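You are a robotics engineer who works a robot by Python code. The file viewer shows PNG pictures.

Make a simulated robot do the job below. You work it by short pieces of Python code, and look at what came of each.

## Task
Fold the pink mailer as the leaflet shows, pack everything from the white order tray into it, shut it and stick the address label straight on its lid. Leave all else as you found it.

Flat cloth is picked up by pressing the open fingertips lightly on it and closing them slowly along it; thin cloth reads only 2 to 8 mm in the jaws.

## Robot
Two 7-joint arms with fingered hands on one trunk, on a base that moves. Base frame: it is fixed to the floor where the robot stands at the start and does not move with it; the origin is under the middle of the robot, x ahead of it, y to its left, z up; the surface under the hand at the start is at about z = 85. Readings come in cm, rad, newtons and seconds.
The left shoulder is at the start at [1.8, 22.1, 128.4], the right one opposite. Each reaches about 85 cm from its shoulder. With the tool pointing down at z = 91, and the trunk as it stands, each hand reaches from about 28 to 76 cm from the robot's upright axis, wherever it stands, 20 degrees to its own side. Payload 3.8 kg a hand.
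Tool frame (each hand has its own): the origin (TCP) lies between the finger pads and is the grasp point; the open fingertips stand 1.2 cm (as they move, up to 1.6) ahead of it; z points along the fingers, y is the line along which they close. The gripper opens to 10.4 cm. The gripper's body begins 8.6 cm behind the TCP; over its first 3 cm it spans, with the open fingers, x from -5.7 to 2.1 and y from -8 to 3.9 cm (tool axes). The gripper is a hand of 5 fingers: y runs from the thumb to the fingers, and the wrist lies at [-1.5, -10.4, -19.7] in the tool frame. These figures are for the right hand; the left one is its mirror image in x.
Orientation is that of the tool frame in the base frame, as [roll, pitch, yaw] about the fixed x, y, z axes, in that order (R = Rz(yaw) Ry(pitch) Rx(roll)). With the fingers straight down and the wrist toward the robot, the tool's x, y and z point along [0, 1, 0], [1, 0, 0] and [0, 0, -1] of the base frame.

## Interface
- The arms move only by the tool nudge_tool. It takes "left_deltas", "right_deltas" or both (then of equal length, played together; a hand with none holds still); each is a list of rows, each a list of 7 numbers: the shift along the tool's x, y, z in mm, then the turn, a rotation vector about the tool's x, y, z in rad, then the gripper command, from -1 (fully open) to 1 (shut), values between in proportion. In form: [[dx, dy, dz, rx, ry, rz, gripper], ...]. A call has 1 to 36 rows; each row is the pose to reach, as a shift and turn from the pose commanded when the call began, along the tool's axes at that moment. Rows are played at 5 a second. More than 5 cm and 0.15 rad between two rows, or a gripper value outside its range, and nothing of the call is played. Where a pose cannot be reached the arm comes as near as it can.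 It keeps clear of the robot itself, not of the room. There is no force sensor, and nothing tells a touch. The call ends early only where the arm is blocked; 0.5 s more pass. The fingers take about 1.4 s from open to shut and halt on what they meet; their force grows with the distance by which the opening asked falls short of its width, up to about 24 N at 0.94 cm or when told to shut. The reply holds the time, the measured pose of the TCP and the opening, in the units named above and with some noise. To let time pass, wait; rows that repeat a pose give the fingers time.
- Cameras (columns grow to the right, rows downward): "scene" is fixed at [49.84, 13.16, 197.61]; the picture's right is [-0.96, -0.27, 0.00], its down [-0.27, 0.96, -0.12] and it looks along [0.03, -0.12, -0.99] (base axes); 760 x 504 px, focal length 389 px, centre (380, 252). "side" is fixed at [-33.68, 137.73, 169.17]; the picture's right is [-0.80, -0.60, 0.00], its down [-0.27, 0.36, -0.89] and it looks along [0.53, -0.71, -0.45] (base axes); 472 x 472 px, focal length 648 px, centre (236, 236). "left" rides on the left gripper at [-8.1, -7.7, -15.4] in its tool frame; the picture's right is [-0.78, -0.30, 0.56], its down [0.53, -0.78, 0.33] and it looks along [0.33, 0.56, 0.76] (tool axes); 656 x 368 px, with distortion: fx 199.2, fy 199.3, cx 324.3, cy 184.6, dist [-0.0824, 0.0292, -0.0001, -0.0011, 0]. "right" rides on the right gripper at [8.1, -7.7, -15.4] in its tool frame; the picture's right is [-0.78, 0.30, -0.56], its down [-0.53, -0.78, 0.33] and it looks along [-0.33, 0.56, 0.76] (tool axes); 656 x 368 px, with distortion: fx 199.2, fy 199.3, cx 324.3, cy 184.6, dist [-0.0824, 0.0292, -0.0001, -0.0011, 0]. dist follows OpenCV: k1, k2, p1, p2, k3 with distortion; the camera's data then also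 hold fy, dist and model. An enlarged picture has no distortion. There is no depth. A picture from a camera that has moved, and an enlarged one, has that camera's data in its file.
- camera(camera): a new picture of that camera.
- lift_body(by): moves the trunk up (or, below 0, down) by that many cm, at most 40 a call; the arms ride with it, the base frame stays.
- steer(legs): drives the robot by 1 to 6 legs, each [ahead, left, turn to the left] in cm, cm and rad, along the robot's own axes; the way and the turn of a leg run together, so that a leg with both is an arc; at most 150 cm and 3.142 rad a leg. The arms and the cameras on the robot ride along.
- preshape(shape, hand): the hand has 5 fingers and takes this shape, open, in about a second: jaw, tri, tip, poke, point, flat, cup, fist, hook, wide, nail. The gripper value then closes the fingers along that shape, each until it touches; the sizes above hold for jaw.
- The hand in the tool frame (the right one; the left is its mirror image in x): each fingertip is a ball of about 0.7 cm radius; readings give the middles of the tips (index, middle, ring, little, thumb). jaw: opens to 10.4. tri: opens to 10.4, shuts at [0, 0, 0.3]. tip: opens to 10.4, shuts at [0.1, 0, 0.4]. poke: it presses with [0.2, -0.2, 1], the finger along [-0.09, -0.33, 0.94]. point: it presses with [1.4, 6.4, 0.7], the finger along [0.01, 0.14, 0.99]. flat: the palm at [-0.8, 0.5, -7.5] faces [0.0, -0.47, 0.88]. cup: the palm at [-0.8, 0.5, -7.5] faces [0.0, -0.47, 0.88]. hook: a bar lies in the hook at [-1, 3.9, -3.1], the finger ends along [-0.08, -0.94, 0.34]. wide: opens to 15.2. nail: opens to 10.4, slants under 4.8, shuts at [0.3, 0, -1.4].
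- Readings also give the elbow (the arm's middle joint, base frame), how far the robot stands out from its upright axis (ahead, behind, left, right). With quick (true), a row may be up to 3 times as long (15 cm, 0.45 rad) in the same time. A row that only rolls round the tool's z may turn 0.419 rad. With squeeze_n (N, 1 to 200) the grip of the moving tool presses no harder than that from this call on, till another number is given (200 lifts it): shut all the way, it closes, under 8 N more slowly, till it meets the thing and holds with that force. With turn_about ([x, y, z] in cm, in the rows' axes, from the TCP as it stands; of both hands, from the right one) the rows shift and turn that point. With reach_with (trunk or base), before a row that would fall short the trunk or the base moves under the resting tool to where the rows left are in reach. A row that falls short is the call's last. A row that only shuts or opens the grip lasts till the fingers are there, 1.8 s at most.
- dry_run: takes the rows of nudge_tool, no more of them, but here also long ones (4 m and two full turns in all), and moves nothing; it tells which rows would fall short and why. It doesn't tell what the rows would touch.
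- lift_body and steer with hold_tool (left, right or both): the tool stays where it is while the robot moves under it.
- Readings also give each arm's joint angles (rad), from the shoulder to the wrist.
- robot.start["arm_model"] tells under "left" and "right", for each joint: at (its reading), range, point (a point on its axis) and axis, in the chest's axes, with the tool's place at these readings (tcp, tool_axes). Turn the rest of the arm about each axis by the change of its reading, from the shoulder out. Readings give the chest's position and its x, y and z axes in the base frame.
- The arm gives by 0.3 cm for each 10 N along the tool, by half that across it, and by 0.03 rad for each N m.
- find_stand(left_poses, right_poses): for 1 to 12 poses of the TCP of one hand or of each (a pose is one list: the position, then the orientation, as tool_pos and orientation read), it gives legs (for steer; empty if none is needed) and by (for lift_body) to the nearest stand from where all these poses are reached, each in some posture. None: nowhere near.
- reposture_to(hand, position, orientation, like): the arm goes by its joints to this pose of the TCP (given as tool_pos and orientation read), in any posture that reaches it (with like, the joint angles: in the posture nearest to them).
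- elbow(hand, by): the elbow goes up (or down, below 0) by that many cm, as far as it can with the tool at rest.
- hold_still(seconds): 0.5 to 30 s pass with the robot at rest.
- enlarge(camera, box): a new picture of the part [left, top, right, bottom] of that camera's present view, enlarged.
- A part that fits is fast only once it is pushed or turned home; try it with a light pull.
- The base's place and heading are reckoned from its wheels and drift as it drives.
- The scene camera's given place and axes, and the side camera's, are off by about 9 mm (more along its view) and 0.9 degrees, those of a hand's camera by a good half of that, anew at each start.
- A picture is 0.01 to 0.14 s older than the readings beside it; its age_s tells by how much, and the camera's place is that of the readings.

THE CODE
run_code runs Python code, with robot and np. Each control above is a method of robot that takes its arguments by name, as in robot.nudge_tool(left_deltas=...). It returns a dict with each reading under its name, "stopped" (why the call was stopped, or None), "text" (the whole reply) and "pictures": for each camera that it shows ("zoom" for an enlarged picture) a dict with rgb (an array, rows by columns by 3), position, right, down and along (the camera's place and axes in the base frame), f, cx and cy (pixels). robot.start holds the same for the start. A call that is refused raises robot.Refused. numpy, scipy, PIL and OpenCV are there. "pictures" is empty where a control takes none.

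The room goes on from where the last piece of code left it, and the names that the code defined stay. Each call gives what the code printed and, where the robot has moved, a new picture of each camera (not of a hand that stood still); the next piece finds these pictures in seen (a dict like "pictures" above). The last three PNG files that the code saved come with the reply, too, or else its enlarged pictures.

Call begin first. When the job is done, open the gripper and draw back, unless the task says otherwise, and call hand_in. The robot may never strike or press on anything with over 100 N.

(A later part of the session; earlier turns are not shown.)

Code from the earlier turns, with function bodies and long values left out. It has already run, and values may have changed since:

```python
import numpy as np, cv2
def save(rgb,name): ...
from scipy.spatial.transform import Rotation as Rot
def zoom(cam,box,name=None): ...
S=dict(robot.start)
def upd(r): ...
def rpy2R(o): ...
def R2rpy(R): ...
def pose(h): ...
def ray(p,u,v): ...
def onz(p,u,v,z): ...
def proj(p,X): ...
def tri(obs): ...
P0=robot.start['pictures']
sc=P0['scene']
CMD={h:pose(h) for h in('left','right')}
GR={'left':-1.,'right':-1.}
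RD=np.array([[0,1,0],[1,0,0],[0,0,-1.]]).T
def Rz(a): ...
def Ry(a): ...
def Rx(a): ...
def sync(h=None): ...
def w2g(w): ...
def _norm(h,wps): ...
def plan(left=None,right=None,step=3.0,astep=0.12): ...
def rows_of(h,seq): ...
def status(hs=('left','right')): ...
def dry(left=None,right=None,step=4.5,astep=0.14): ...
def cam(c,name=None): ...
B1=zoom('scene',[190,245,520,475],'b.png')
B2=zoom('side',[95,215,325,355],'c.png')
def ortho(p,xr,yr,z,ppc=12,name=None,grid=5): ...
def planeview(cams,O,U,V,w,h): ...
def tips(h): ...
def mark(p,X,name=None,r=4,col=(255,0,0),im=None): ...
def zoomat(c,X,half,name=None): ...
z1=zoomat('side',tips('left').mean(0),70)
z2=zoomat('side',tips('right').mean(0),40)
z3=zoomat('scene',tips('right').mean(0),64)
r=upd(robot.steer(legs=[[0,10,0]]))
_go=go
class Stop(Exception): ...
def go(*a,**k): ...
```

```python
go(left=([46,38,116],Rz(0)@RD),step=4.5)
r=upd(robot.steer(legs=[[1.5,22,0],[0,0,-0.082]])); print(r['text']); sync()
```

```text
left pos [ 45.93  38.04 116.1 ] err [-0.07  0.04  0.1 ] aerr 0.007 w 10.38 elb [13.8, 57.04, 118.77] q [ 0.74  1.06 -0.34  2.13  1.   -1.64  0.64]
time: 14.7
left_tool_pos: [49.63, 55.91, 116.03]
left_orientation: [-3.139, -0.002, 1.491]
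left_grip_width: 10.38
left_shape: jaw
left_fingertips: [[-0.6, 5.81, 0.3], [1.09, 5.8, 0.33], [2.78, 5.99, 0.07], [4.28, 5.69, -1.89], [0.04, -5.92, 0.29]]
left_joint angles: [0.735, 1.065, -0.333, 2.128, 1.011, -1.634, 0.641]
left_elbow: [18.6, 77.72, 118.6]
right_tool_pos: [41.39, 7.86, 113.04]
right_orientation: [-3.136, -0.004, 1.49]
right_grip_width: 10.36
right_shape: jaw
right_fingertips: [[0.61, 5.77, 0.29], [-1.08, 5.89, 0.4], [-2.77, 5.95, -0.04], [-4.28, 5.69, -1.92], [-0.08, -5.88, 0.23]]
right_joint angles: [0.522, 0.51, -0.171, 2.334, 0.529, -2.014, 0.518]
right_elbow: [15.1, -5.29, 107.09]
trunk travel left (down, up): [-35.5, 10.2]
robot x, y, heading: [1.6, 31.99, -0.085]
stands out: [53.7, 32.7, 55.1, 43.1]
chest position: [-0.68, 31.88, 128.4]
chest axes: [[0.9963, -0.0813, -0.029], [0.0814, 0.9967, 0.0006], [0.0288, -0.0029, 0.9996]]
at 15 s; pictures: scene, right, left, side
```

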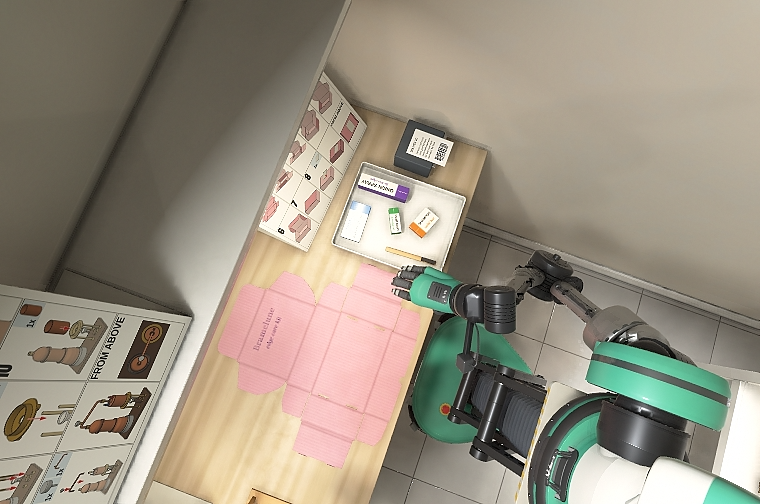

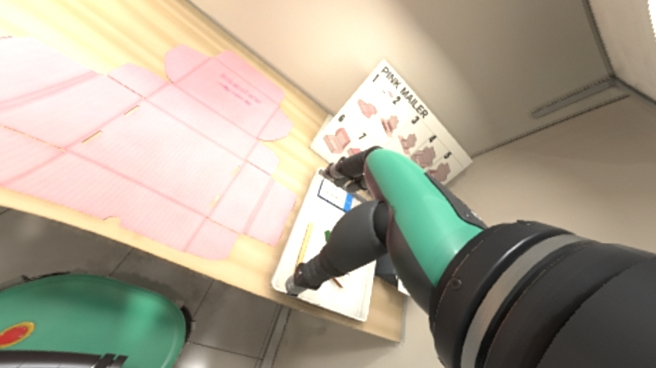

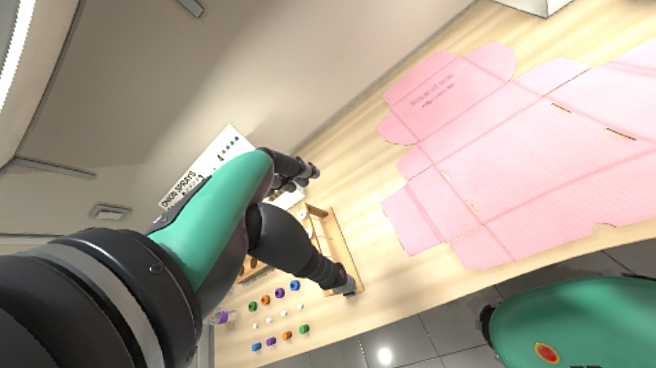

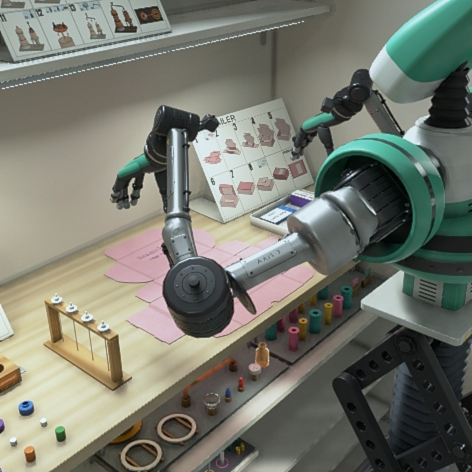

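```python
VIEWS=[]
BL=np.array([[37,21,85],[38,52,85],[47,60,85],[62,60,85],[82,48,85],[90,40,85],[89,19,85],[79,13,85],[58,4,85],[43,5,85],[37,13,85]],float)
def grab(h,pts=BL,margin=15):
    p0=cam(h); uv=proj(p0,pts)
    l,t=np.clip(uv.min(0)-margin,0,[656,368]); r,b=np.clip(uv.max(0)+margin,0,[656,368])
    p=zoom(h,[l,t,r,b]); p['cam']=h; p['tool']=pose(h); p0['cam']=h; p0['tool']=pose(h)
    return p
A=-4.7
def grab2():
    for h in('left','right'): VIEWS.append(grab(h))
grab2()
go(left=([56,48,104],Rz(A)@RD),right=([54,14,104],Rz(A)@RD)); grab2()
go(left=([54,52,110],Rz(A+25)@RD),right=([52,10,110],Rz(A-25)@RD)); grab2()
go(left=([62,50,110],Rz(A-25)@RD),right=([60,12,110],Rz(A+25)@RD)); grab2()
go(left=([58,50,98],Rz(A)@Ry(-25)@RD),right=([56,13,98],Rz(A)@Ry(-25)@RD)); grab2()
def sheet(ims,name,cols=2):
    ims=[np.asarray(i['rgb'] if isinstance(i,dict) else i).astype(np.uint8) for i in ims]
    H=max(i.shape[0] for i in ims); W=max(i.shape[1] for i in ims); rows=(len(ims)+cols-1)//cols
    o=np.zeros((rows*H,cols*W,3),np.uint8)
    for k,i in enumerate(ims): o[k//cols*H:k//cols*H+i.shape[0],k%cols*W:k%cols*W+i.shape[1]]=i
    save(o,name)
sheet(VIEWS[2:],'a.png')
```

```text
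left pos [ 55.92  47.92 104.02] err [-0.08 -0.08  0.02] aerr 0.003 w 10.38 elb [22.87, 71.5, 112.69] q [ 0.73  0.77 -0.64  1.9   0.64 -1.46  0.68]
right pos [ 54.04  14.12 104.2 ] err [0.04 0.12 0.2 ] aerr 0.003 w 10.4 elb [19.19, -2.43, 108.11] q [ 0.69  0.41 -0.55  1.83  0.36 -1.62  0.59]
left pos [ 54.03  52.08 109.97] err [ 0.03  0.08 -0.03] aerr 0.005 w 10.38 elb [24.04, 71.42, 114.37] q [ 0.81  0.77 -0.58  1.99  0.53 -1.82  1.02]
right pos [ 52.12   9.95 110.12] err [ 0.12 -0.05  0.12] aerr 0.005 w 10.4 elb [21.33, -1.47, 109.78] q [ 0.78  0.38 -0.5   1.9   0.19 -1.96  0.88]
left pos [ 61.88  50.02 110.08] err [-0.12  0.02  0.08] aerr 0.007 w 10.38 elb [26.68, 69.67, 115.93] q [ 0.95  0.7  -0.56  1.54  1.   -1.4   0.01]
right pos [ 60.04  12.13 110.31] err [0.04 0.13 0.31] aerr 0.004 w 10.4 elb [24.06, -2.16, 113.34] q [ 0.93  0.39 -0.46  1.5   0.71 -1.52  0.04]
left pos [57.9  49.9  98.03] err [-0.1  -0.1   0.03] aerr 0.004 w 10.38 elb [13.7, 71.86, 107.45] q [ 0.24  0.76 -0.45  1.98  0.09 -0.9   0.81]
right pos [56.   13.17 98.1 ] err [0.   0.17 0.1 ] aerr 0.004 w 10.4 elb [9.88, -1.34, 102.49] q [ 0.28  0.41 -0.48  1.92 -0.13 -1.02  0.67]
at 22 s; pictures: scene, right, left, side, a.png
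```

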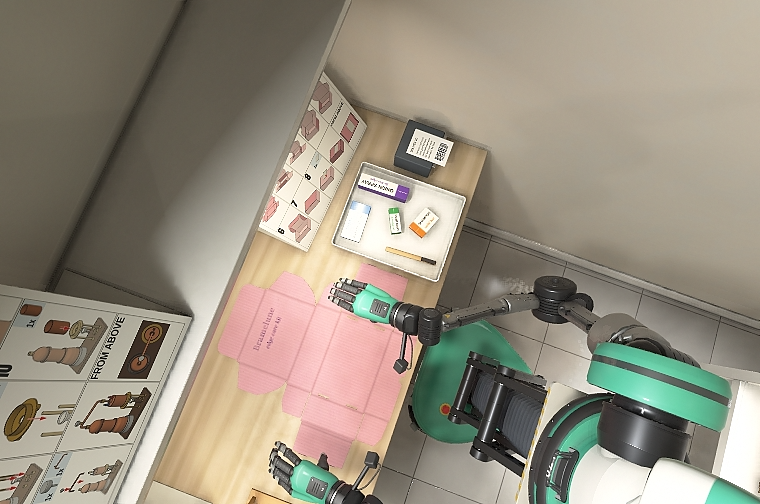

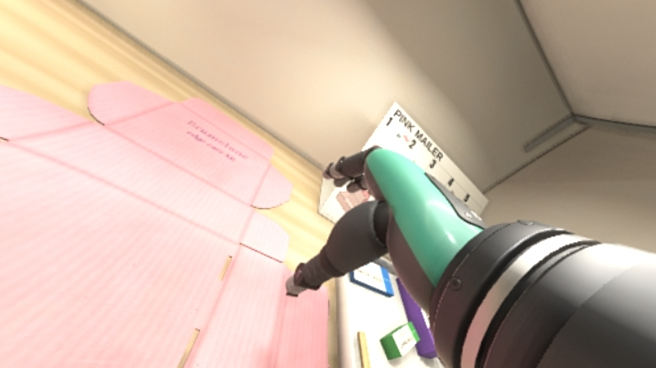

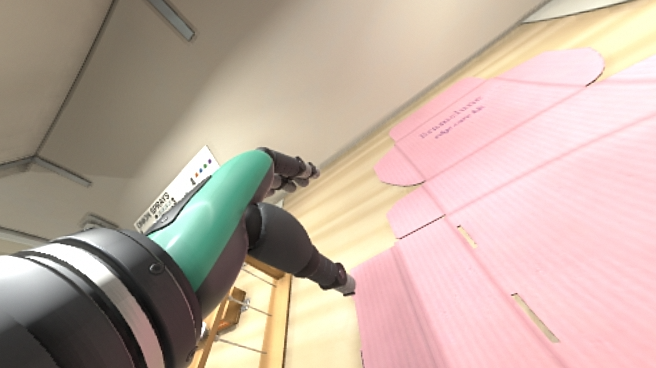

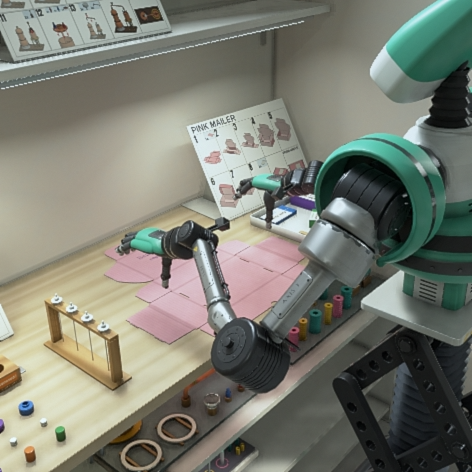

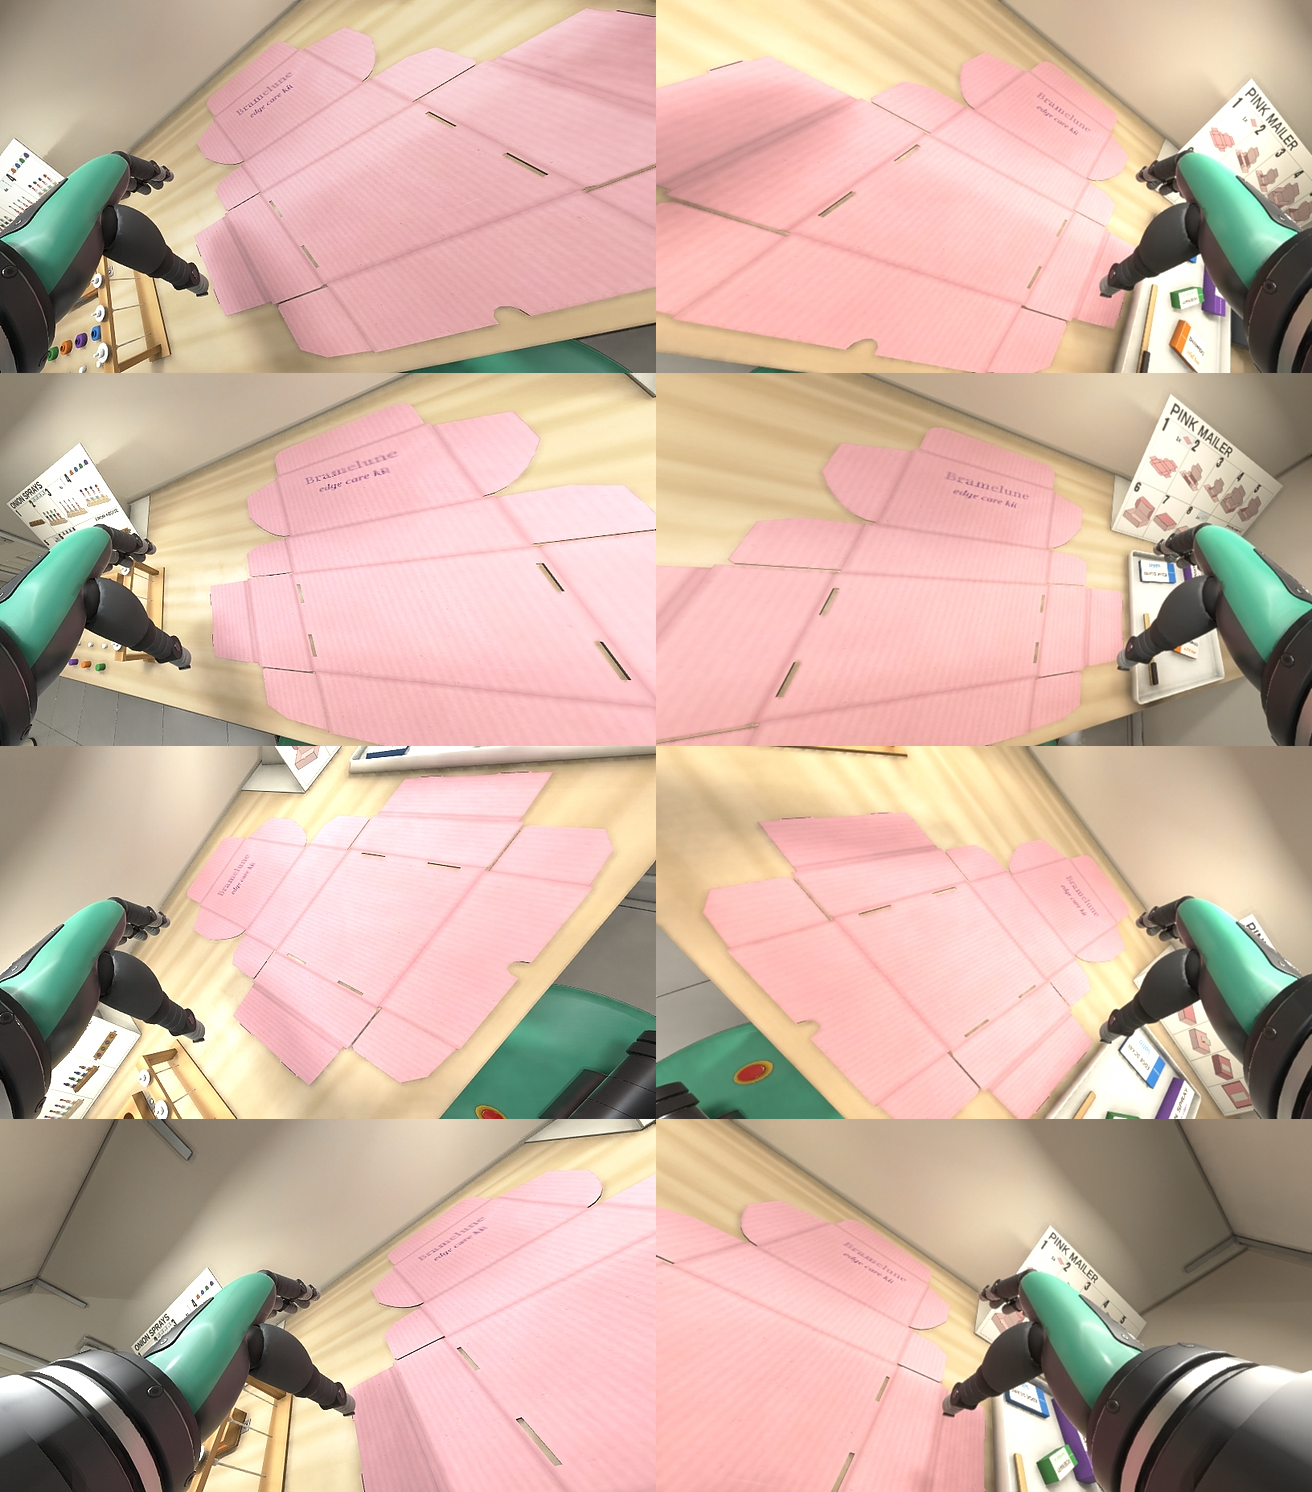

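```python
from scipy.optimize import least_squares
FP=np.array([(341,558),(331,682),(683,585),(673,708),(490,850),(250,400),(795,445),(220,825),(765,865),(277,199),(799,243),(350,389),(695,416),(400,70),(697,92),(101,494),(87,711),(925,558),(909,771),(385,168),(703,195),(210,735),(790,772),(228,492),(805,538)],float)
FW=np.stack([95-FP[:,1]/15,66-FP[:,0]/15],1)
def feat(im):
    lab=cv2.cvtColor(im,cv2.COLOR_RGB2LAB).astype(np.float32); return cv2.GaussianBlur(lab[...,1]-lab[...,2],(0,0),1.0)
def patch(p,x,y,z,half,ppc=15):
    n=int(half*ppc); g=np.arange(-n,n+1)/ppc; Y,X=np.meshgrid(y-g,x-g)
    P=np.stack([X.ravel(),Y.ravel(),np.full(X.size,z)],1); 
    if np.any((P-np.array(p['position']))@np.array(p['along'])<=1): return None
    uv=proj(p,P).astype(np.float32); H,W=p['rgb'].shape[:2]
    ins=(uv[:,0]>0)&(uv[:,0]<W-1)&(uv[:,1]>0)&(uv[:,1]<H-1)
    if ins.mean()<0.85: return None
    return cv2.remap(np.asarray(p['rgb']).astype(np.uint8),uv[:,0].reshape(X.shape),uv[:,1].reshape(X.shape),cv2.INTER_LINEAR,borderMode=cv2.BORDER_REPLICATE)
COR={c:np.zeros(6) for c in('left','right','scene','side')}
def corr(p,c,cor=None):
    cor=COR[c] if cor is None else cor
    M=np.stack([p['right'],p['down'],p['along']],1); U,_,Vt=np.linalg.svd(M); M=U@Vt
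    M2=M@Rot.from_rotvec(cor[3:]).as_matrix()
    q=dict(p); q['position']=np.array(p['position'])+M@cor[:3]; q['right'],q['down'],q['along']=M2.T; return q
TM=[feat(patch(B1,x,y,85,2.2)) for x,y in FW]
def match(p,c,PW,z,search):
    q=corr(p,c); out=[]
    for i,(x,y) in enumerate(PW):
        im=patch(q,x,y,z,2.2+search)
        if im is None: continue
        res=cv2.matchTemplate(feat(im),TM[i],cv2.TM_CCOEFF_NORMED); _,mx,_,loc=cv2.minMaxLoc(res)
        if mx<0.8 or min(loc)<1 or max(loc)>=res.shape[0]-1: continue
        cx,cy=loc; f=lambda a,b,c_:0.5*(a-c_)/(a-2*b+c_)
        dx=f(res[cy,cx-1],res[cy,cx],res[cy,cx+1]); dy=f(res[cy-1,cx],res[cy,cx],res[cy+1,cx])
        n=(res.shape[0]-1)/2
        X=[x-(cy+dy-n)/15,y-(cx+dx-n)/15,z]; out.append((i,proj(q,X)[0],np.array(X[:2])-[x,y]))
    return out
for p in VIEWS:
    m=match(p,p['cam'],FW+[-1,-2],85,3); print(p['cam'],len(m),np.median([k[2] for k in m],0)+[-1,-2] if m else None)
```

```text
left 22 [-0.08 -3.51]
right 22 [-1.17 -3.34]
left 19 [-0.15 -3.46]
right 18 [-1.08 -2.97]
left 16 [-0.46 -3.39]
right 18 [-0.94 -2.92]
left 22 [-0.03 -3.52]
right 21 [-0.95 -3.38]
left 11 [-0.29 -3.4 ]
right 12 [-1.48 -2.69]
at 22 s; pictures: none, as the robot has not moved
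```

```python
B1['cam']='scene'; B2['cam']='side'
OBS=[]
for p in VIEWS:
    for i,uv,_ in match(p,p['cam'],FW+[-0.6,-3.3],85,1.8): OBS.append((p,i,uv))
for i,(x,y) in enumerate(FW): OBS.append((B1,i,proj(B1,[x,y,85])[0]))
m=match(B2,'side',FW+[-1,-5.3],85,1.5); print(len(m))
for i,uv,_ in m: OBS.append((B2,i,uv))
cs=['left','right','scene','side']; N=len(FW)
ALLV=VIEWS+[B1,B2]
def resid(v):
    cor={c:v[6*k:6*k+6] for k,c in enumerate(cs)}; z=v[24]; PW=v[25:25+2*N].reshape(N,2); dv=v[25+2*N:].reshape(-1,6)
    out=[]
    for k,p in enumerate(ALLV):
        o=[(i,uv) for q,i,uv in OBS if q is p]; idx=[i for i,_ in o]
        cc=cor[p['cam']]+(dv[k] if k<len(VIEWS) else 0)
        X=np.c_[PW[idx],np.full(len(idx),z)]
        out.append((proj(corr(p,p['cam'],cc),X)-np.array([uv for _,uv in o])).ravel()/1.0)
    for c in cs:
        s=(0.35,0.006) if c in('left','right') else (1.0,0.012)
        out+= [cor[c][:3]/s[0],cor[c][3:]/s[1]]
    out+=[(dv[:,:3]/0.05).ravel(),(dv[:,3:]/0.002).ravel()]
    return np.concatenate(out)
v0=np.r_[np.zeros(24),85,(FW+[-0.6,-3.3]).ravel(),np.zeros(6*len(VIEWS))]
sol=least_squares(resid,v0,loss='soft_l1',x_scale='jac'); v=sol.x
print('rms',np.sqrt(np.mean(sol.fun**2)),np.median(abs(sol.fun)))
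for k,c in enumerate(cs): COR[c]=v[6*k:6*k+6]; print(c,COR[c][:3],np.degrees(COR[c][3:]))
print('z',v[24], 'sd',np.sqrt(np.diag(np.linalg.inv(sol.jac.T@sol.jac)))[24:27]); PW=v[25:25+2*N].reshape(N,2); ZB=v[24]
print(PW[:5])
cen=PW[:4].mean(0); d=(PW[0]+PW[1]-PW[2]-PW[3])/2; yaw=np.degrees(np.arctan2(-d[0],d[1])); print(cen,yaw,np.linalg.norm(d))
def ortho2(p,O,yaw,xr,yr,z,ppc=15,name=None,grid=5):
    q=dict(p); Rm=Rz(yaw)
    q['position']=Rm.T@(np.array(p['position'])-[O[0],O[1],0])
    for k in('right','down','along'): q[k]=Rm.T@np.array(p[k])
    return ortho(q,xr,yr,z,ppc,name,grid)
_=ortho2(corr(B1,'scene'),cen,yaw,(-20,42),(-32,32),ZB,20,'a.png',grid=2)
```

```text
21
rms 0.3478258776200411 0.13708195722867345
left [ 0.17 -0.03 -0.15] [-0.4  -0.05  0.01]
right [ 0.59  0.02 -0.23] [0.21 0.   0.51]
scene [ 0.08 -0.29  1.35] [ 1.36  0.35 -0.69]
side [ 0.1  -0.12  1.01] [-0.28 -0.59  0.42]
z 84.89990543680138 sd [0.2  0.12 0.13]
[[57.27 39.61]
 [49.15 40.16]
 [55.85 17.23]
 [47.71 17.78]
 [38.26 29.67]]
[52.5 28.7] -3.665794708296014 22.42187434565117
at 22 s; pictures: a.png
```

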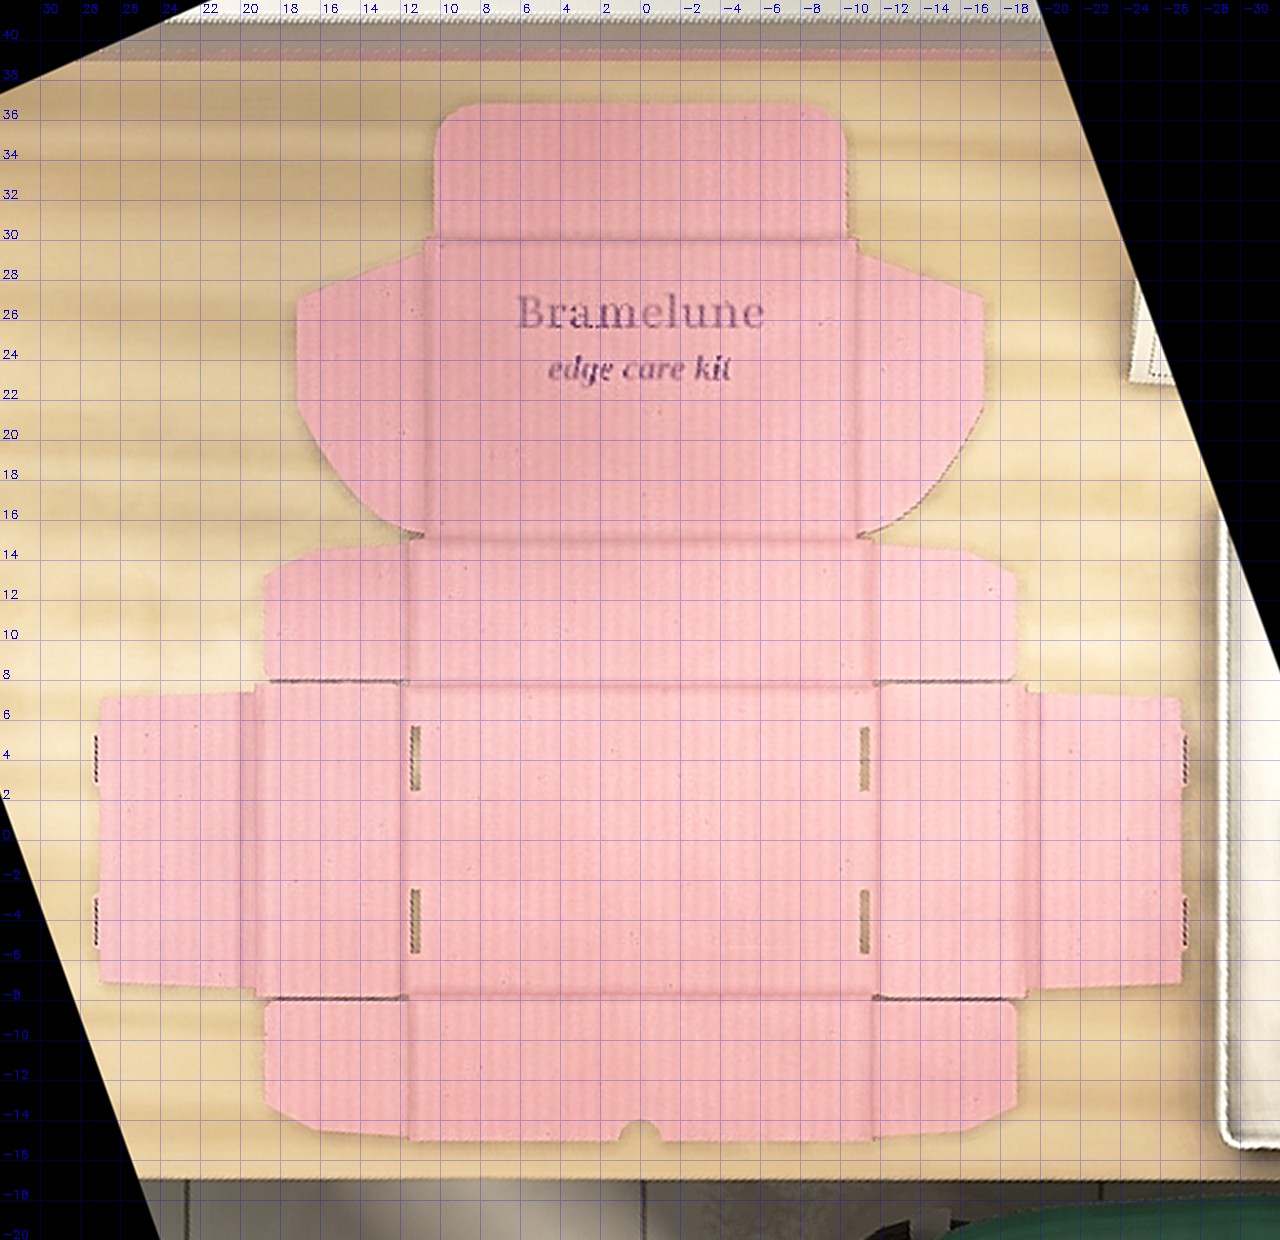

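```python
TO=np.array([cen[0],cen[1],0.]); TYAW=float(yaw); TR=Rz(TYAW)
def W(p): return TO+TR@np.array(p,float)
def T(p): return (np.array(p,float)-TO)@TR
def toT(p,c=None):
    q=corr(p,c or p['cam']); q['position']=T(q['position'])
    for k in('right','down','along'): q[k]=TR.T@q[k]
    return q
def cv(w):
    if w is None: return None
    if isinstance(w,tuple): w=[w]
    return [((None if a[0] is None else W(a[0])),(None if len(a)<2 or a[1] is None else TR@a[1]),(a[2] if len(a)>2 else None)) for a in w]
def poseT(h): p,R=pose(h); return T(p),TR.T@R
def cmdT(h): p,R=CMD[h]; return T(p),TR.T@R
def tipsT(h): return T(tips(h))
def status(hs=('left','right')):
    for h in hs:
        p,R=poseT(h); pc,Rc=cmdT(h); print(h,'T',p,'err',p-pc,'aerr %.3f'%Rot.from_matrix(R.T@Rc).magnitude(),'w',S[h+'_grip_width'],'elb',T(S[h+'_elbow']).round(0),'q',np.array(S[h+'_joint angles']))
def mv(L=None,R=None,**k): go(left=cv(L),right=cv(R),**k)
def dr(L=None,R=None): return dry(left=cv(L),right=cv(R))
def shape(h,s):
    upd(robot.preshape(shape=s,hand=h)); GR[h]=-1.
RAW={}
def look(c,X=None,half=None,name=None):
    p0=cam(c); p0['cam']=c; q=toT(p0)
    if X is None:
        if name: save(q['rgb'],name)
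        return q
    H,Wd=p0['rgb'].shape[:2]; X=np.array(X,float)
    u,v=proj(q,X)[0]; dist=(X-q['position'])@q['along']; hw=min(half*q['f']/dist,Wd/2); hh=hw*H/Wd
    u=np.clip(u,hw,Wd-hw); v=np.clip(v,hh,H-hh)
    p=zoom(c,[u-hw,v-hh,u+hw,v+hh],name); p['cam']=c; return toT(p)
RH=np.array([[0,0,1],[0,-1,0],[1,0,0.]]).T
mv(L=([-4,30,112],RD),R=([6,-12,112],Rz(30)@RH))
SH={}
def profile(h,tag):
    p,R=poseT(h); q=look('scene',p+R@[0,0,-6],22)
    q2=dict(q); q2['position']=R.T@(q['position']-p)
    for k in('right','down','along'): q2[k]=R.T@q[k]
    M=np.array([[0,0,1],[0,-1,0],[1,0,0.]])  # rows: new axes (x'=z,y'=-y,z'=x)
    for k in('position','right','down','along'): q2[k]=M@q2[k]
    im=ortho(q2,(-22,4),(-13,13),0,18,None,2)
    for t in S[h+'_fingertips']:
        cv2.circle(im,(int((13+t[1])*18),int((4-t[2])*18)),3,(255,0,0),-1)
    cv2.putText(im,tag,(30,40),0,0.7,(255,0,0),2); print(tag,S[h+'_grip_width'],S[h+'_fingertips']); SH[tag]=im; return im
ims=[profile('right','jaw')]
mv(R=[(None,None,1.),(None,None,1.)],quiet=True); ims.append(profile('right','jaw shut'))
shape('right','poke'); ims.append(profile('right','poke'))
shape('right','nail'); mv(R=[(None,None,0.3),(None,None,0.3)],quiet=True); ims.append(profile('right','nail 0.3'))
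mv(R=[(None,None,1.),(None,None,1.)],quiet=True); ims.append(profile('right','nail shut'))
shape('right','point'); ims.append(profile('right','point'))
sheet(ims,'a.png',3); ims=[]
for s in('flat','hook','wide','tip','tri','fist'):
    shape('right',s); ims.append(profile('right',s))
sheet(ims,'b.png',3)
```

```text
left T [ -4.06  30.06 112.15] err [-0.06  0.06  0.15] aerr 0.007 w 10.38 elb [-40.  48. 118.] q [ 0.5   1.11 -0.21  2.11  0.97 -1.5   0.58]
right T [  5.99 -12.01 112.11] err [-0.01 -0.01  0.11] aerr 0.004 w 10.4 elb [-46. -22.  99.] q [ 0.06  0.   -0.3   1.98 -0.77 -0.6   2.26]
jaw 10.4 [[0.61, 5.77, 0.29], [-1.08, 5.89, 0.4], [-2.77, 5.95, -0.04], [-4.28, 5.69, -1.92], [-0.08, -5.88, 0.23]]
jaw shut 0.0 [[0.57, 0.32, 0.32], [-1.08, 0.21, 0.42], [-2.68, 0.44, -0.02], [-4.31, 0.51, -1.24], [0.01, -0.26, 0.23]]
poke 0.0 [[0.23, 0.59, 0.42], [-0.87, -0.32, -4.4], [-2.49, -0.75, -4.89], [-3.73, -0.92, -5.46], [1.12, 0.19, -3.73]]
nail 0.3 3.61 [[0.23, 2.52, -1.42], [-0.88, -0.36, -4.71], [-2.5, -0.68, -5.51], [-3.52, -0.86, -6.23], [0.16, -2.64, -1.48]]
nail shut 0.0 [[0.5, 0.43, -1.4], [-0.88, -0.41, -4.8], [-2.49, -0.64, -5.58], [-3.73, -0.82, -6.22], [0.25, -0.69, -1.53]]
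point 0.0 [[1.36, 6.46, -0.12], [-0.93, -0.78, -5.42], [-2.47, -0.99, -5.81], [-3.7, -1.07, -6.2], [1.94, 3.29, -2.66]]
flat 9.6 [[1.17, 9.34, -2.26], [-1.05, 9.77, -1.09], [-3.24, 9.19, -1.85], [-5.62, 6.84, -2.81], [4.01, 5.69, -4.69]]
hook 3.98 [[0.85, 3.67, -1.53], [-1.06, 4.04, -0.84], [-2.8, 3.37, -1.44], [-4.7, 2.61, -2.8], [4.7, 5.01, -4.31]]
wide 12.76 [[0.64, 8.08, -1.39], [-1.0, 7.93, -1.2], [-2.66, 7.73, -1.4], [-4.62, 7.43, -3.36], [0.58, -7.67, -0.83]]
tip 9.8 [[0.02, 6.0, 0.19], [-0.95, -0.34, -4.56], [-2.49, -0.79, -5.16], [-3.71, -0.78, -5.49], [-0.01, -6.17, 0.13]]
tri 9.62 [[0.84, 5.86, 0.28], [-0.98, 5.71, 0.43], [-2.45, -0.65, -5.51], [-3.71, -0.78, -6.17], [0.06, -5.87, 0.24]]
fist 0.0 [[0.48, -0.58, -5.54], [-1.04, -0.69, -5.48], [-2.45, -1.09, -5.7], [-3.81, -0.96, -6.09], [2.13, 2.24, -1.95]]
at 45 s; pictures: scene, right, left, side, a.png, b.png
```

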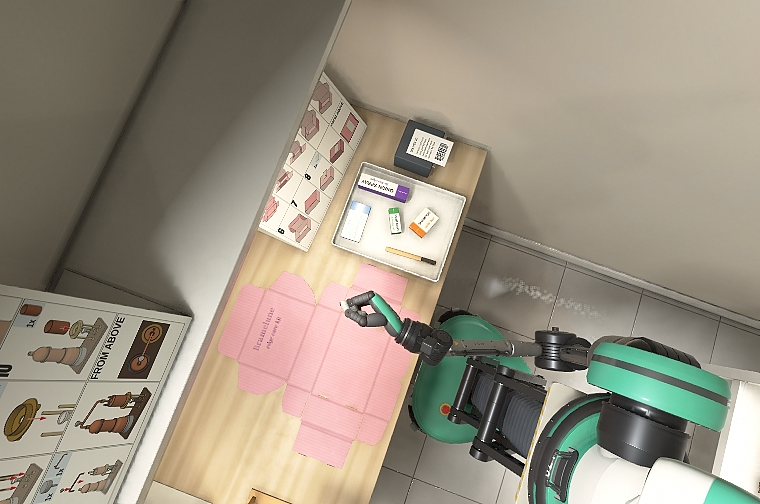

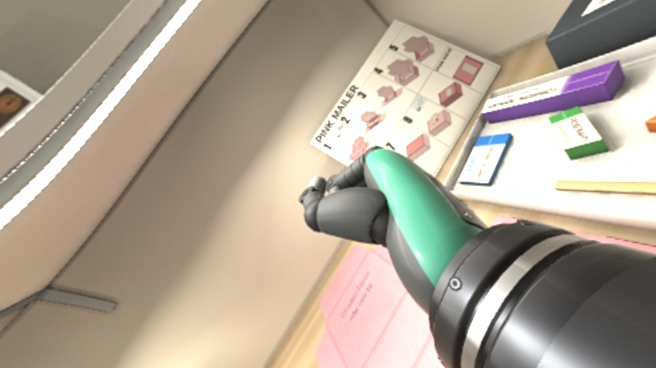

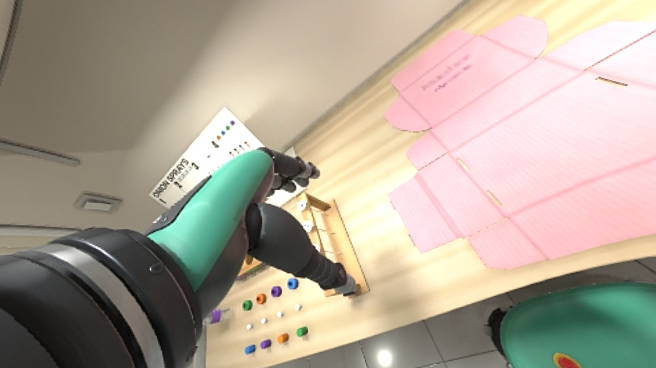

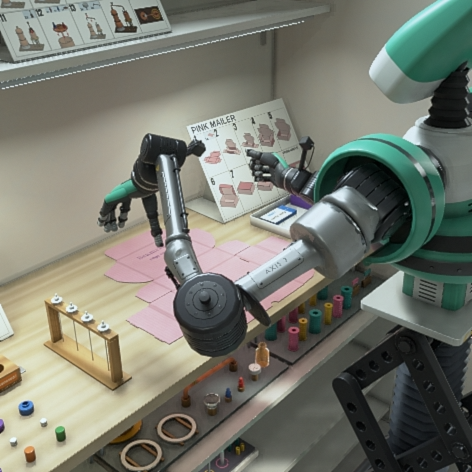

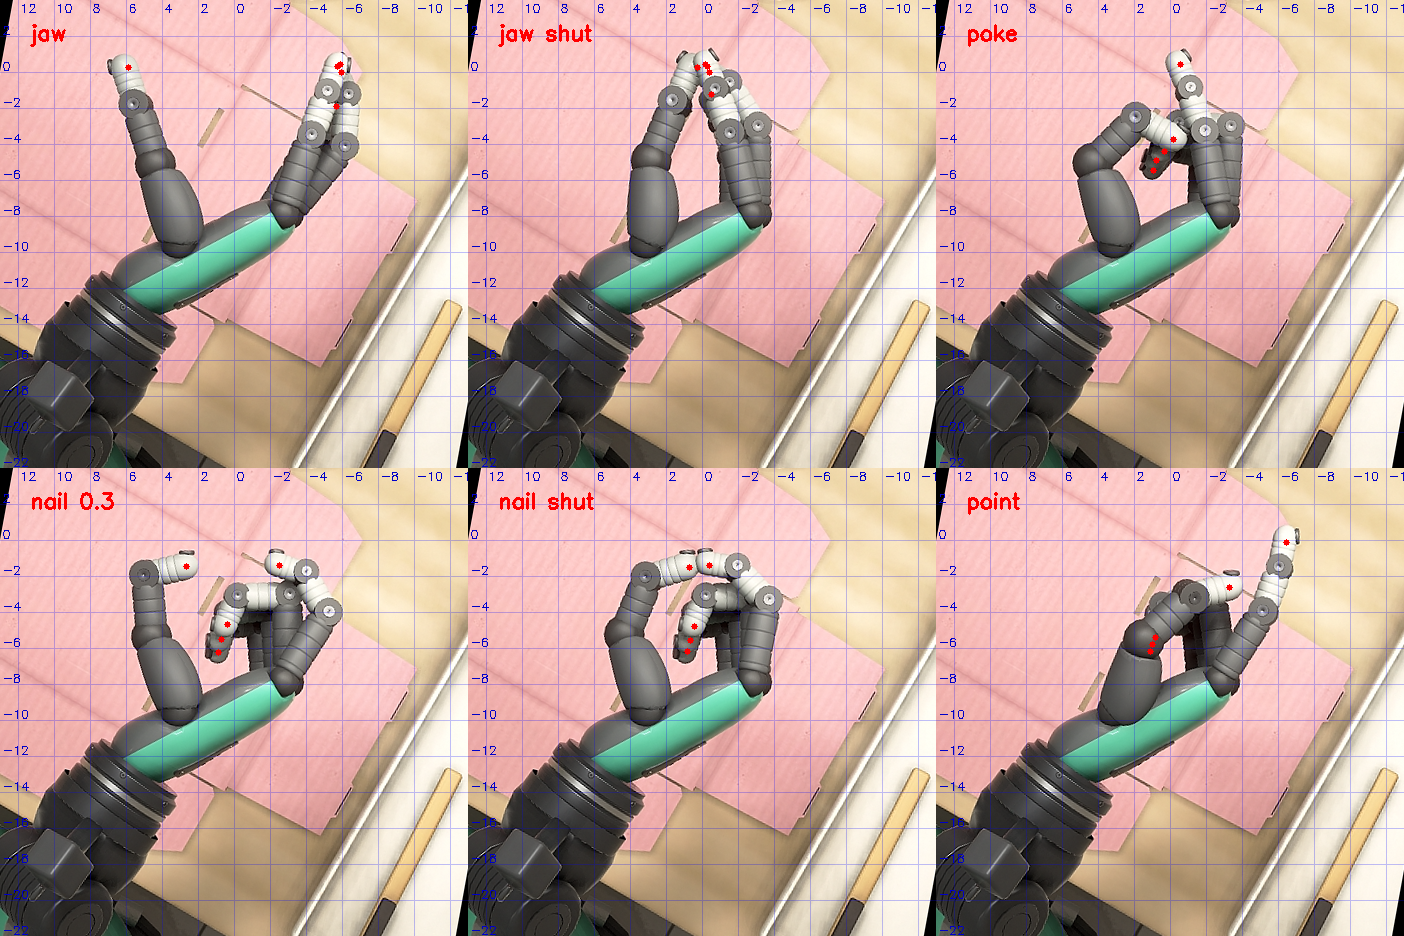

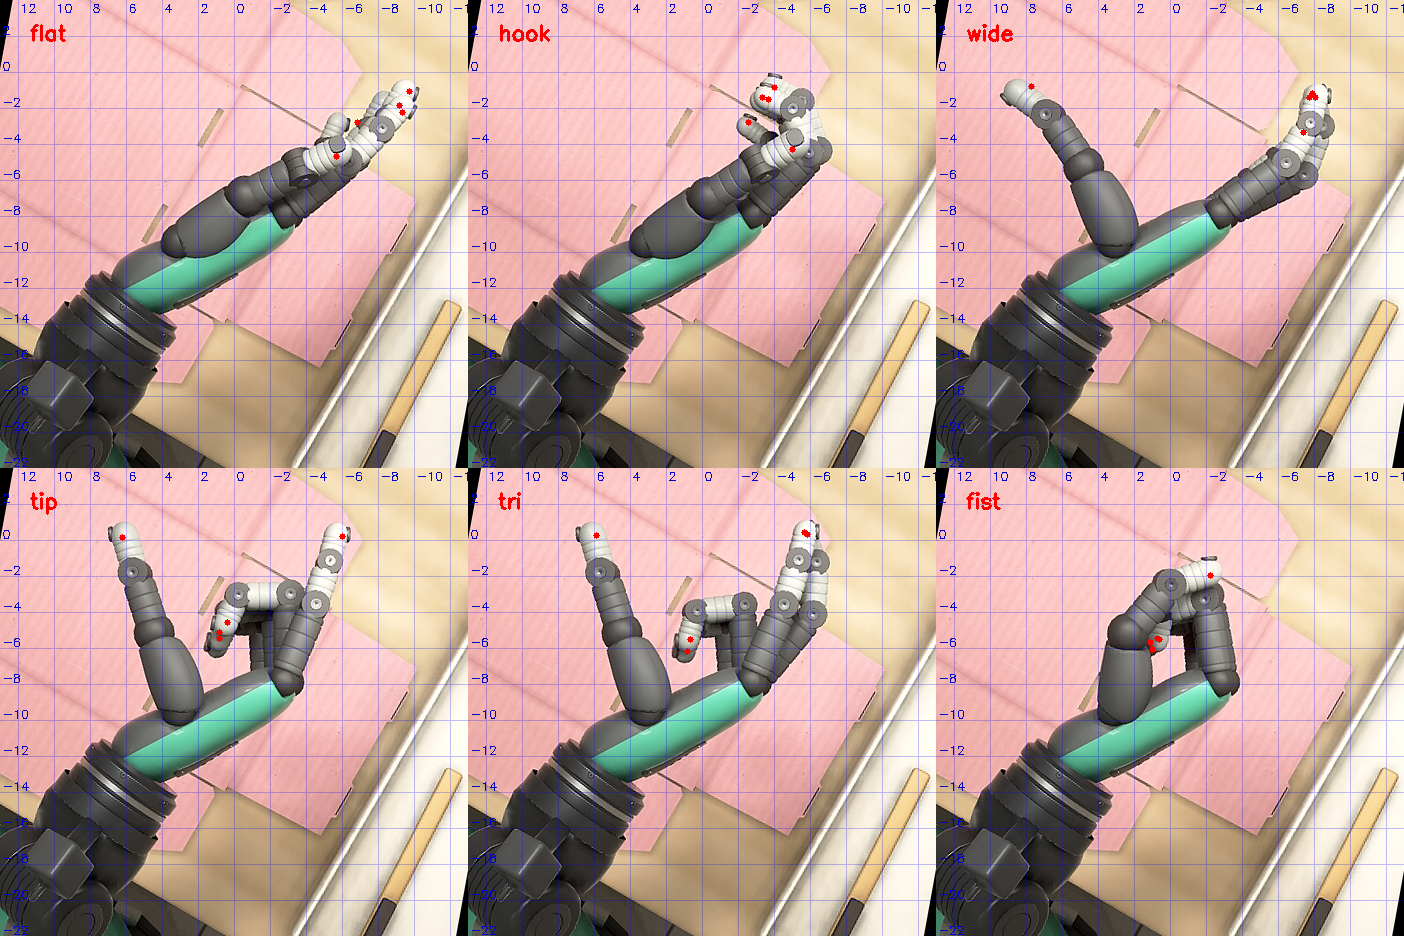

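```python
shape('right','poke')
RR=Rz(50)@RD
mv(R=[([2,-8,104],RR),([2,-7,88],RR)])
def probe(h,d,n,idx=0,show=True):
    key='L' if h=='left' else 'R'
    for i in range(n):
        p,R=cmdT(h); mv(**{key:(p+np.array(d),None)},quiet=True)
        pm,Rm=poseT(h); print('cmd',cmdT(h)[0],'err',pm-cmdT(h)[0],'tip',tipsT(h)[idx],S[h+'_fingertips'][idx])
mv(R=([2,-7,86.9],RR))
probe('right',[0,0,-0.15],8)
```

```text
right T [ 1.98 -6.77 88.22] err [-0.02  0.23  0.22] aerr 0.005 w 0.0 elb [-25. -37. 121.] q [ 1.32  0.6  -1.77  1.43  1.39 -0.54 -0.01]
right T [ 2.07 -6.85 87.18] err [0.07 0.15 0.28] aerr 0.003 w 0.0 elb [-26. -37. 120.] q [ 1.3   0.59 -1.77  1.4   1.39 -0.52 -0.03]
cmd [ 2.   -7.   86.75] err [0.01 0.22 0.18] tip [ 1.84 -6.65 86.64] [0.22, -0.01, 0.29]
cmd [ 2.  -7.  86.6] err [-0.04  0.04  0.25] tip [ 1.79 -6.83 86.56] [0.22, -0.01, 0.29]
cmd [ 2.   -7.   86.45] err [0.01 0.1  0.08] tip [ 1.83 -6.77 86.24] [0.22, -0.01, 0.29]
cmd [ 2.  -7.  86.3] err [0.07 0.13 0.13] tip [ 1.89 -6.73 86.14] [0.22, -0.01, 0.29]
cmd [ 2.   -7.   86.15] err [0.13 0.09 0.18] tip [ 1.83 -6.83 86.05] [0.28, -0.13, 0.28]
cmd [ 2. -7. 86.] err [0.18 0.12 0.31] tip [ 1.88 -6.8  86.03] [0.28, -0.13, 0.28]
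cmd [ 2.   -7.   85.85] err [0.1  0.15 0.37] tip [ 1.8  -6.72 85.92] [0.31, -0.09, 0.3]
cmd [ 2.  -7.  85.7] err [0.08 0.17 0.5 ] tip [ 1.84 -6.76 85.93] [0.23, -0.11, 0.27]
at 57 s; pictures: scene, right, side
```

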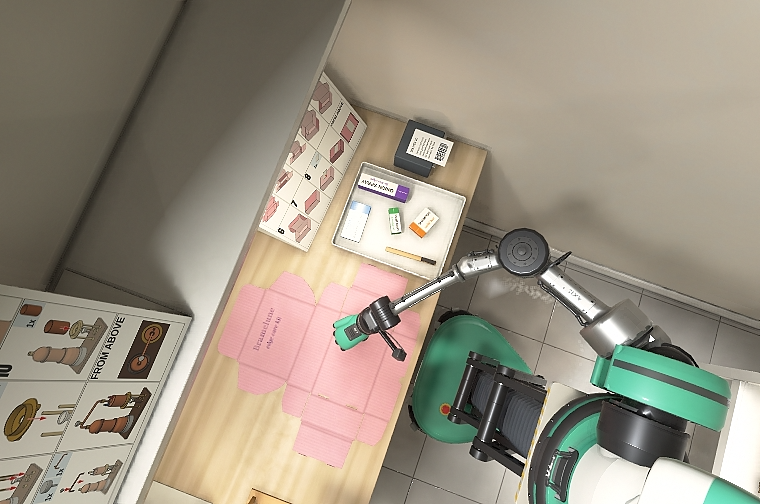

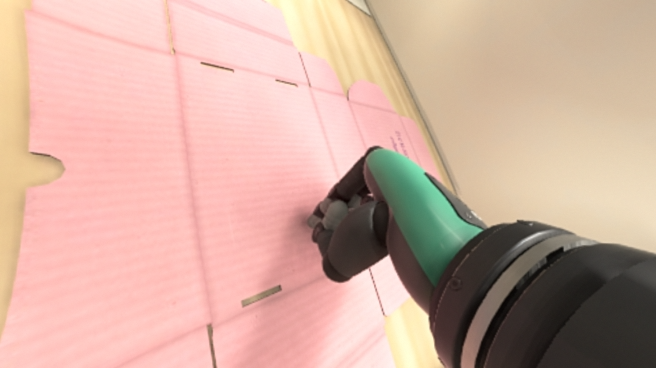

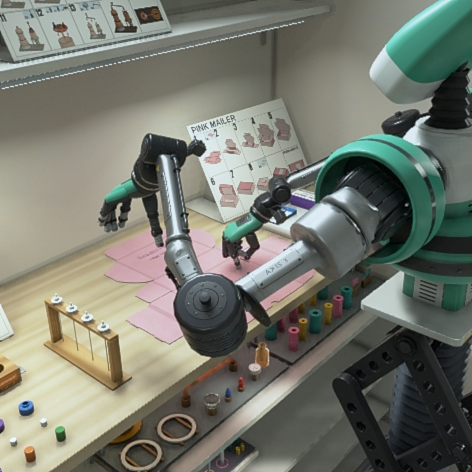

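```python
def resid2(v): return np.r_[resid(v),(v[24]-85.17)/0.02]
sol=least_squares(resid2,v,loss='soft_l1',x_scale='jac'); v2=sol.x
if abs(v2[24]-85.17)>0.08:
    sol=least_squares(resid2,np.r_[v[:24],85.17,v[25:]],loss='linear',x_scale='jac'); v2=sol.x
for k,c in enumerate(cs): COR[c]=v2[6*k:6*k+6]; print(c,COR[c][:3],np.degrees(COR[c][3:]))
PW=v2[25:25+2*N].reshape(N,2); print(v2[24],T(np.r_[PW[:4].mean(0),0]),np.sqrt(np.mean(sol.fun**2)))
shape('left','nail')
RL=Rz(-15)@Ry(-6)@RD
mv(L=[([-12,14,104],RL,0.25),([-14,8,92],RL,0.25)])
print(S['left_fingertips'])
q=look('right',tipsT('left')[4],7,'a.png')
q=look('left',tipsT('left')[4],7,'b.png')
```

```text
left [ 0.09 -0.15 -0.26] [-0.42 -0.04  0.01]
right [ 0.69 -0.08 -0.33] [ 0.21 -0.02  0.49]
scene [ 0.02 -0.33  1.4 ] [ 1.32  0.36 -0.71]
side [ 0.09 -0.3   1.32] [-0.28 -0.59  0.41]
85.16729992967254 [0.01 0.   0.  ] 0.35518456415835153
left T [-14.22   8.1   92.02] err [-0.22  0.1   0.02] aerr 0.004 w 4.01 elb [-43.  41. 106.] q [ 0.17  0.76 -0.79  2.31  0.1  -1.24  0.83]
[[-0.2, 2.71, -1.44], [0.89, -0.27, -4.74], [2.46, -0.74, -5.57], [3.55, -0.78, -6.21], [-0.08, -2.73, -1.48]]
at 61 s; pictures: scene, left, side, a.png, b.png
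```

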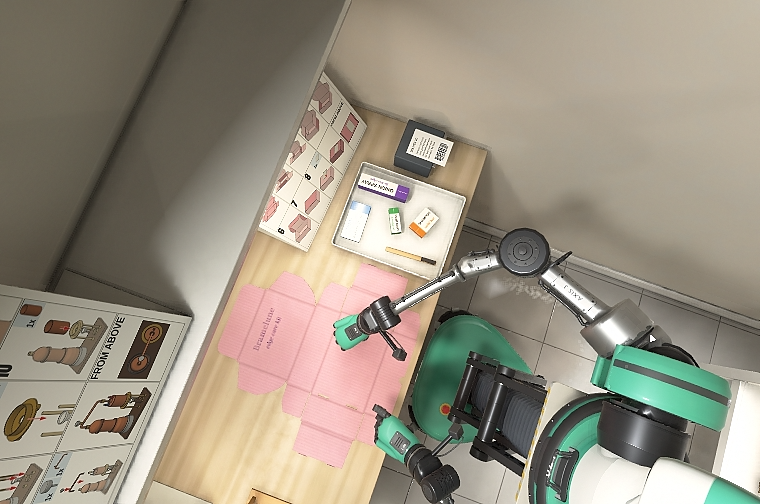

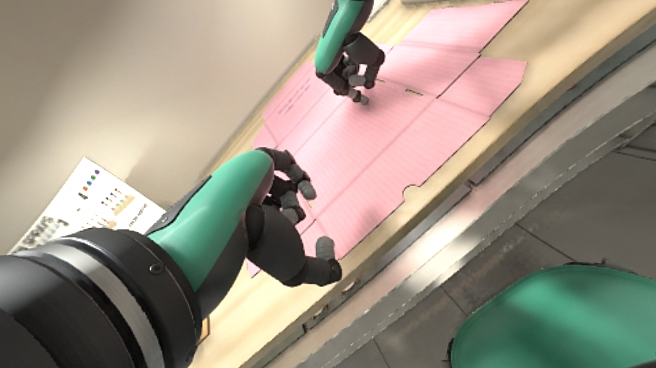

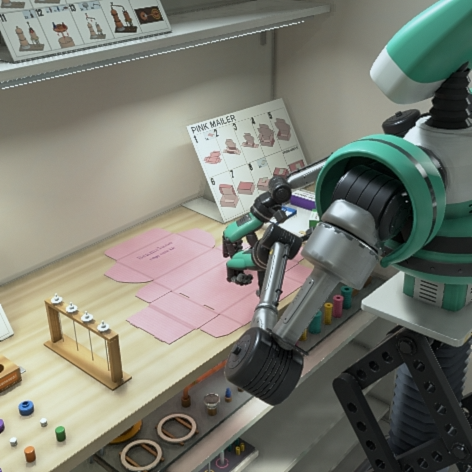

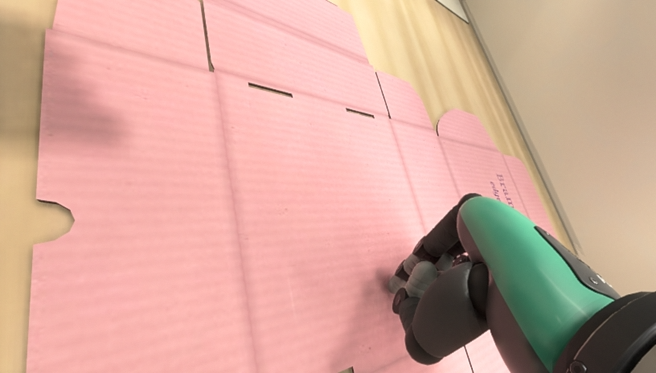

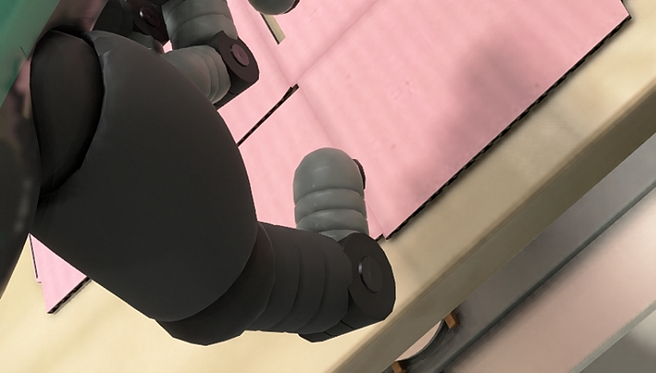

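```python
def at(target,R,pt): return np.array(target,float)-R@np.array(pt,float)
TH=[-0.08,-2.73,-1.48]
mv(L=(at([-16.1,8,86.7],RL,TH),RL))
probe('left',[0,0,-0.15],7,idx=4)
q=look('left',tipsT('left')[4],5,'b.png'); q=look('right',tipsT('left')[4],6,'a.png')
```

```text
left T [-13.33   7.41  85.54] err [-0.02  0.07  0.03] aerr 0.005 w 4.01 elb [-44.  39. 105.] q [ 0.14  0.7  -0.85  2.13 -0.01 -1.08  0.86]
cmd [-13.31   7.33  85.36] err [0.05 0.08 0.01] tip [-16.05   8.09  86.56] [-0.08, -2.73, -1.48]
cmd [-13.31   7.33  85.21] err [-0.11 -0.11  0.03] tip [-16.21   7.89  86.43] [-0.08, -2.73, -1.48]
cmd [-13.31   7.33  85.06] err [-0.08 -0.15  0.17] tip [-16.17   7.86  86.42] [-0.08, -2.73, -1.48]
cmd [-13.31   7.33  84.91] err [-0.14  0.07  0.01] tip [-16.24   8.08  86.11] [-0.08, -2.73, -1.48]
cmd [-13.31   7.33  84.76] err [-0.22 -0.07  0.05] tip [-16.32   7.94  85.99] [-0.08, -2.73, -1.48]
cmd [-13.31   7.33  84.61] err [ 0.03  0.03 -0.03] tip [-16.07   8.03  85.76] [-0.08, -2.73, -1.48]
cmd [-13.31   7.33  84.46] err [ 0.01 -0.06  0.16] tip [-16.09   7.95  85.8 ] [-0.08, -2.73, -1.48]
at 69 s; pictures: scene, left, side, b.png, a.png
```

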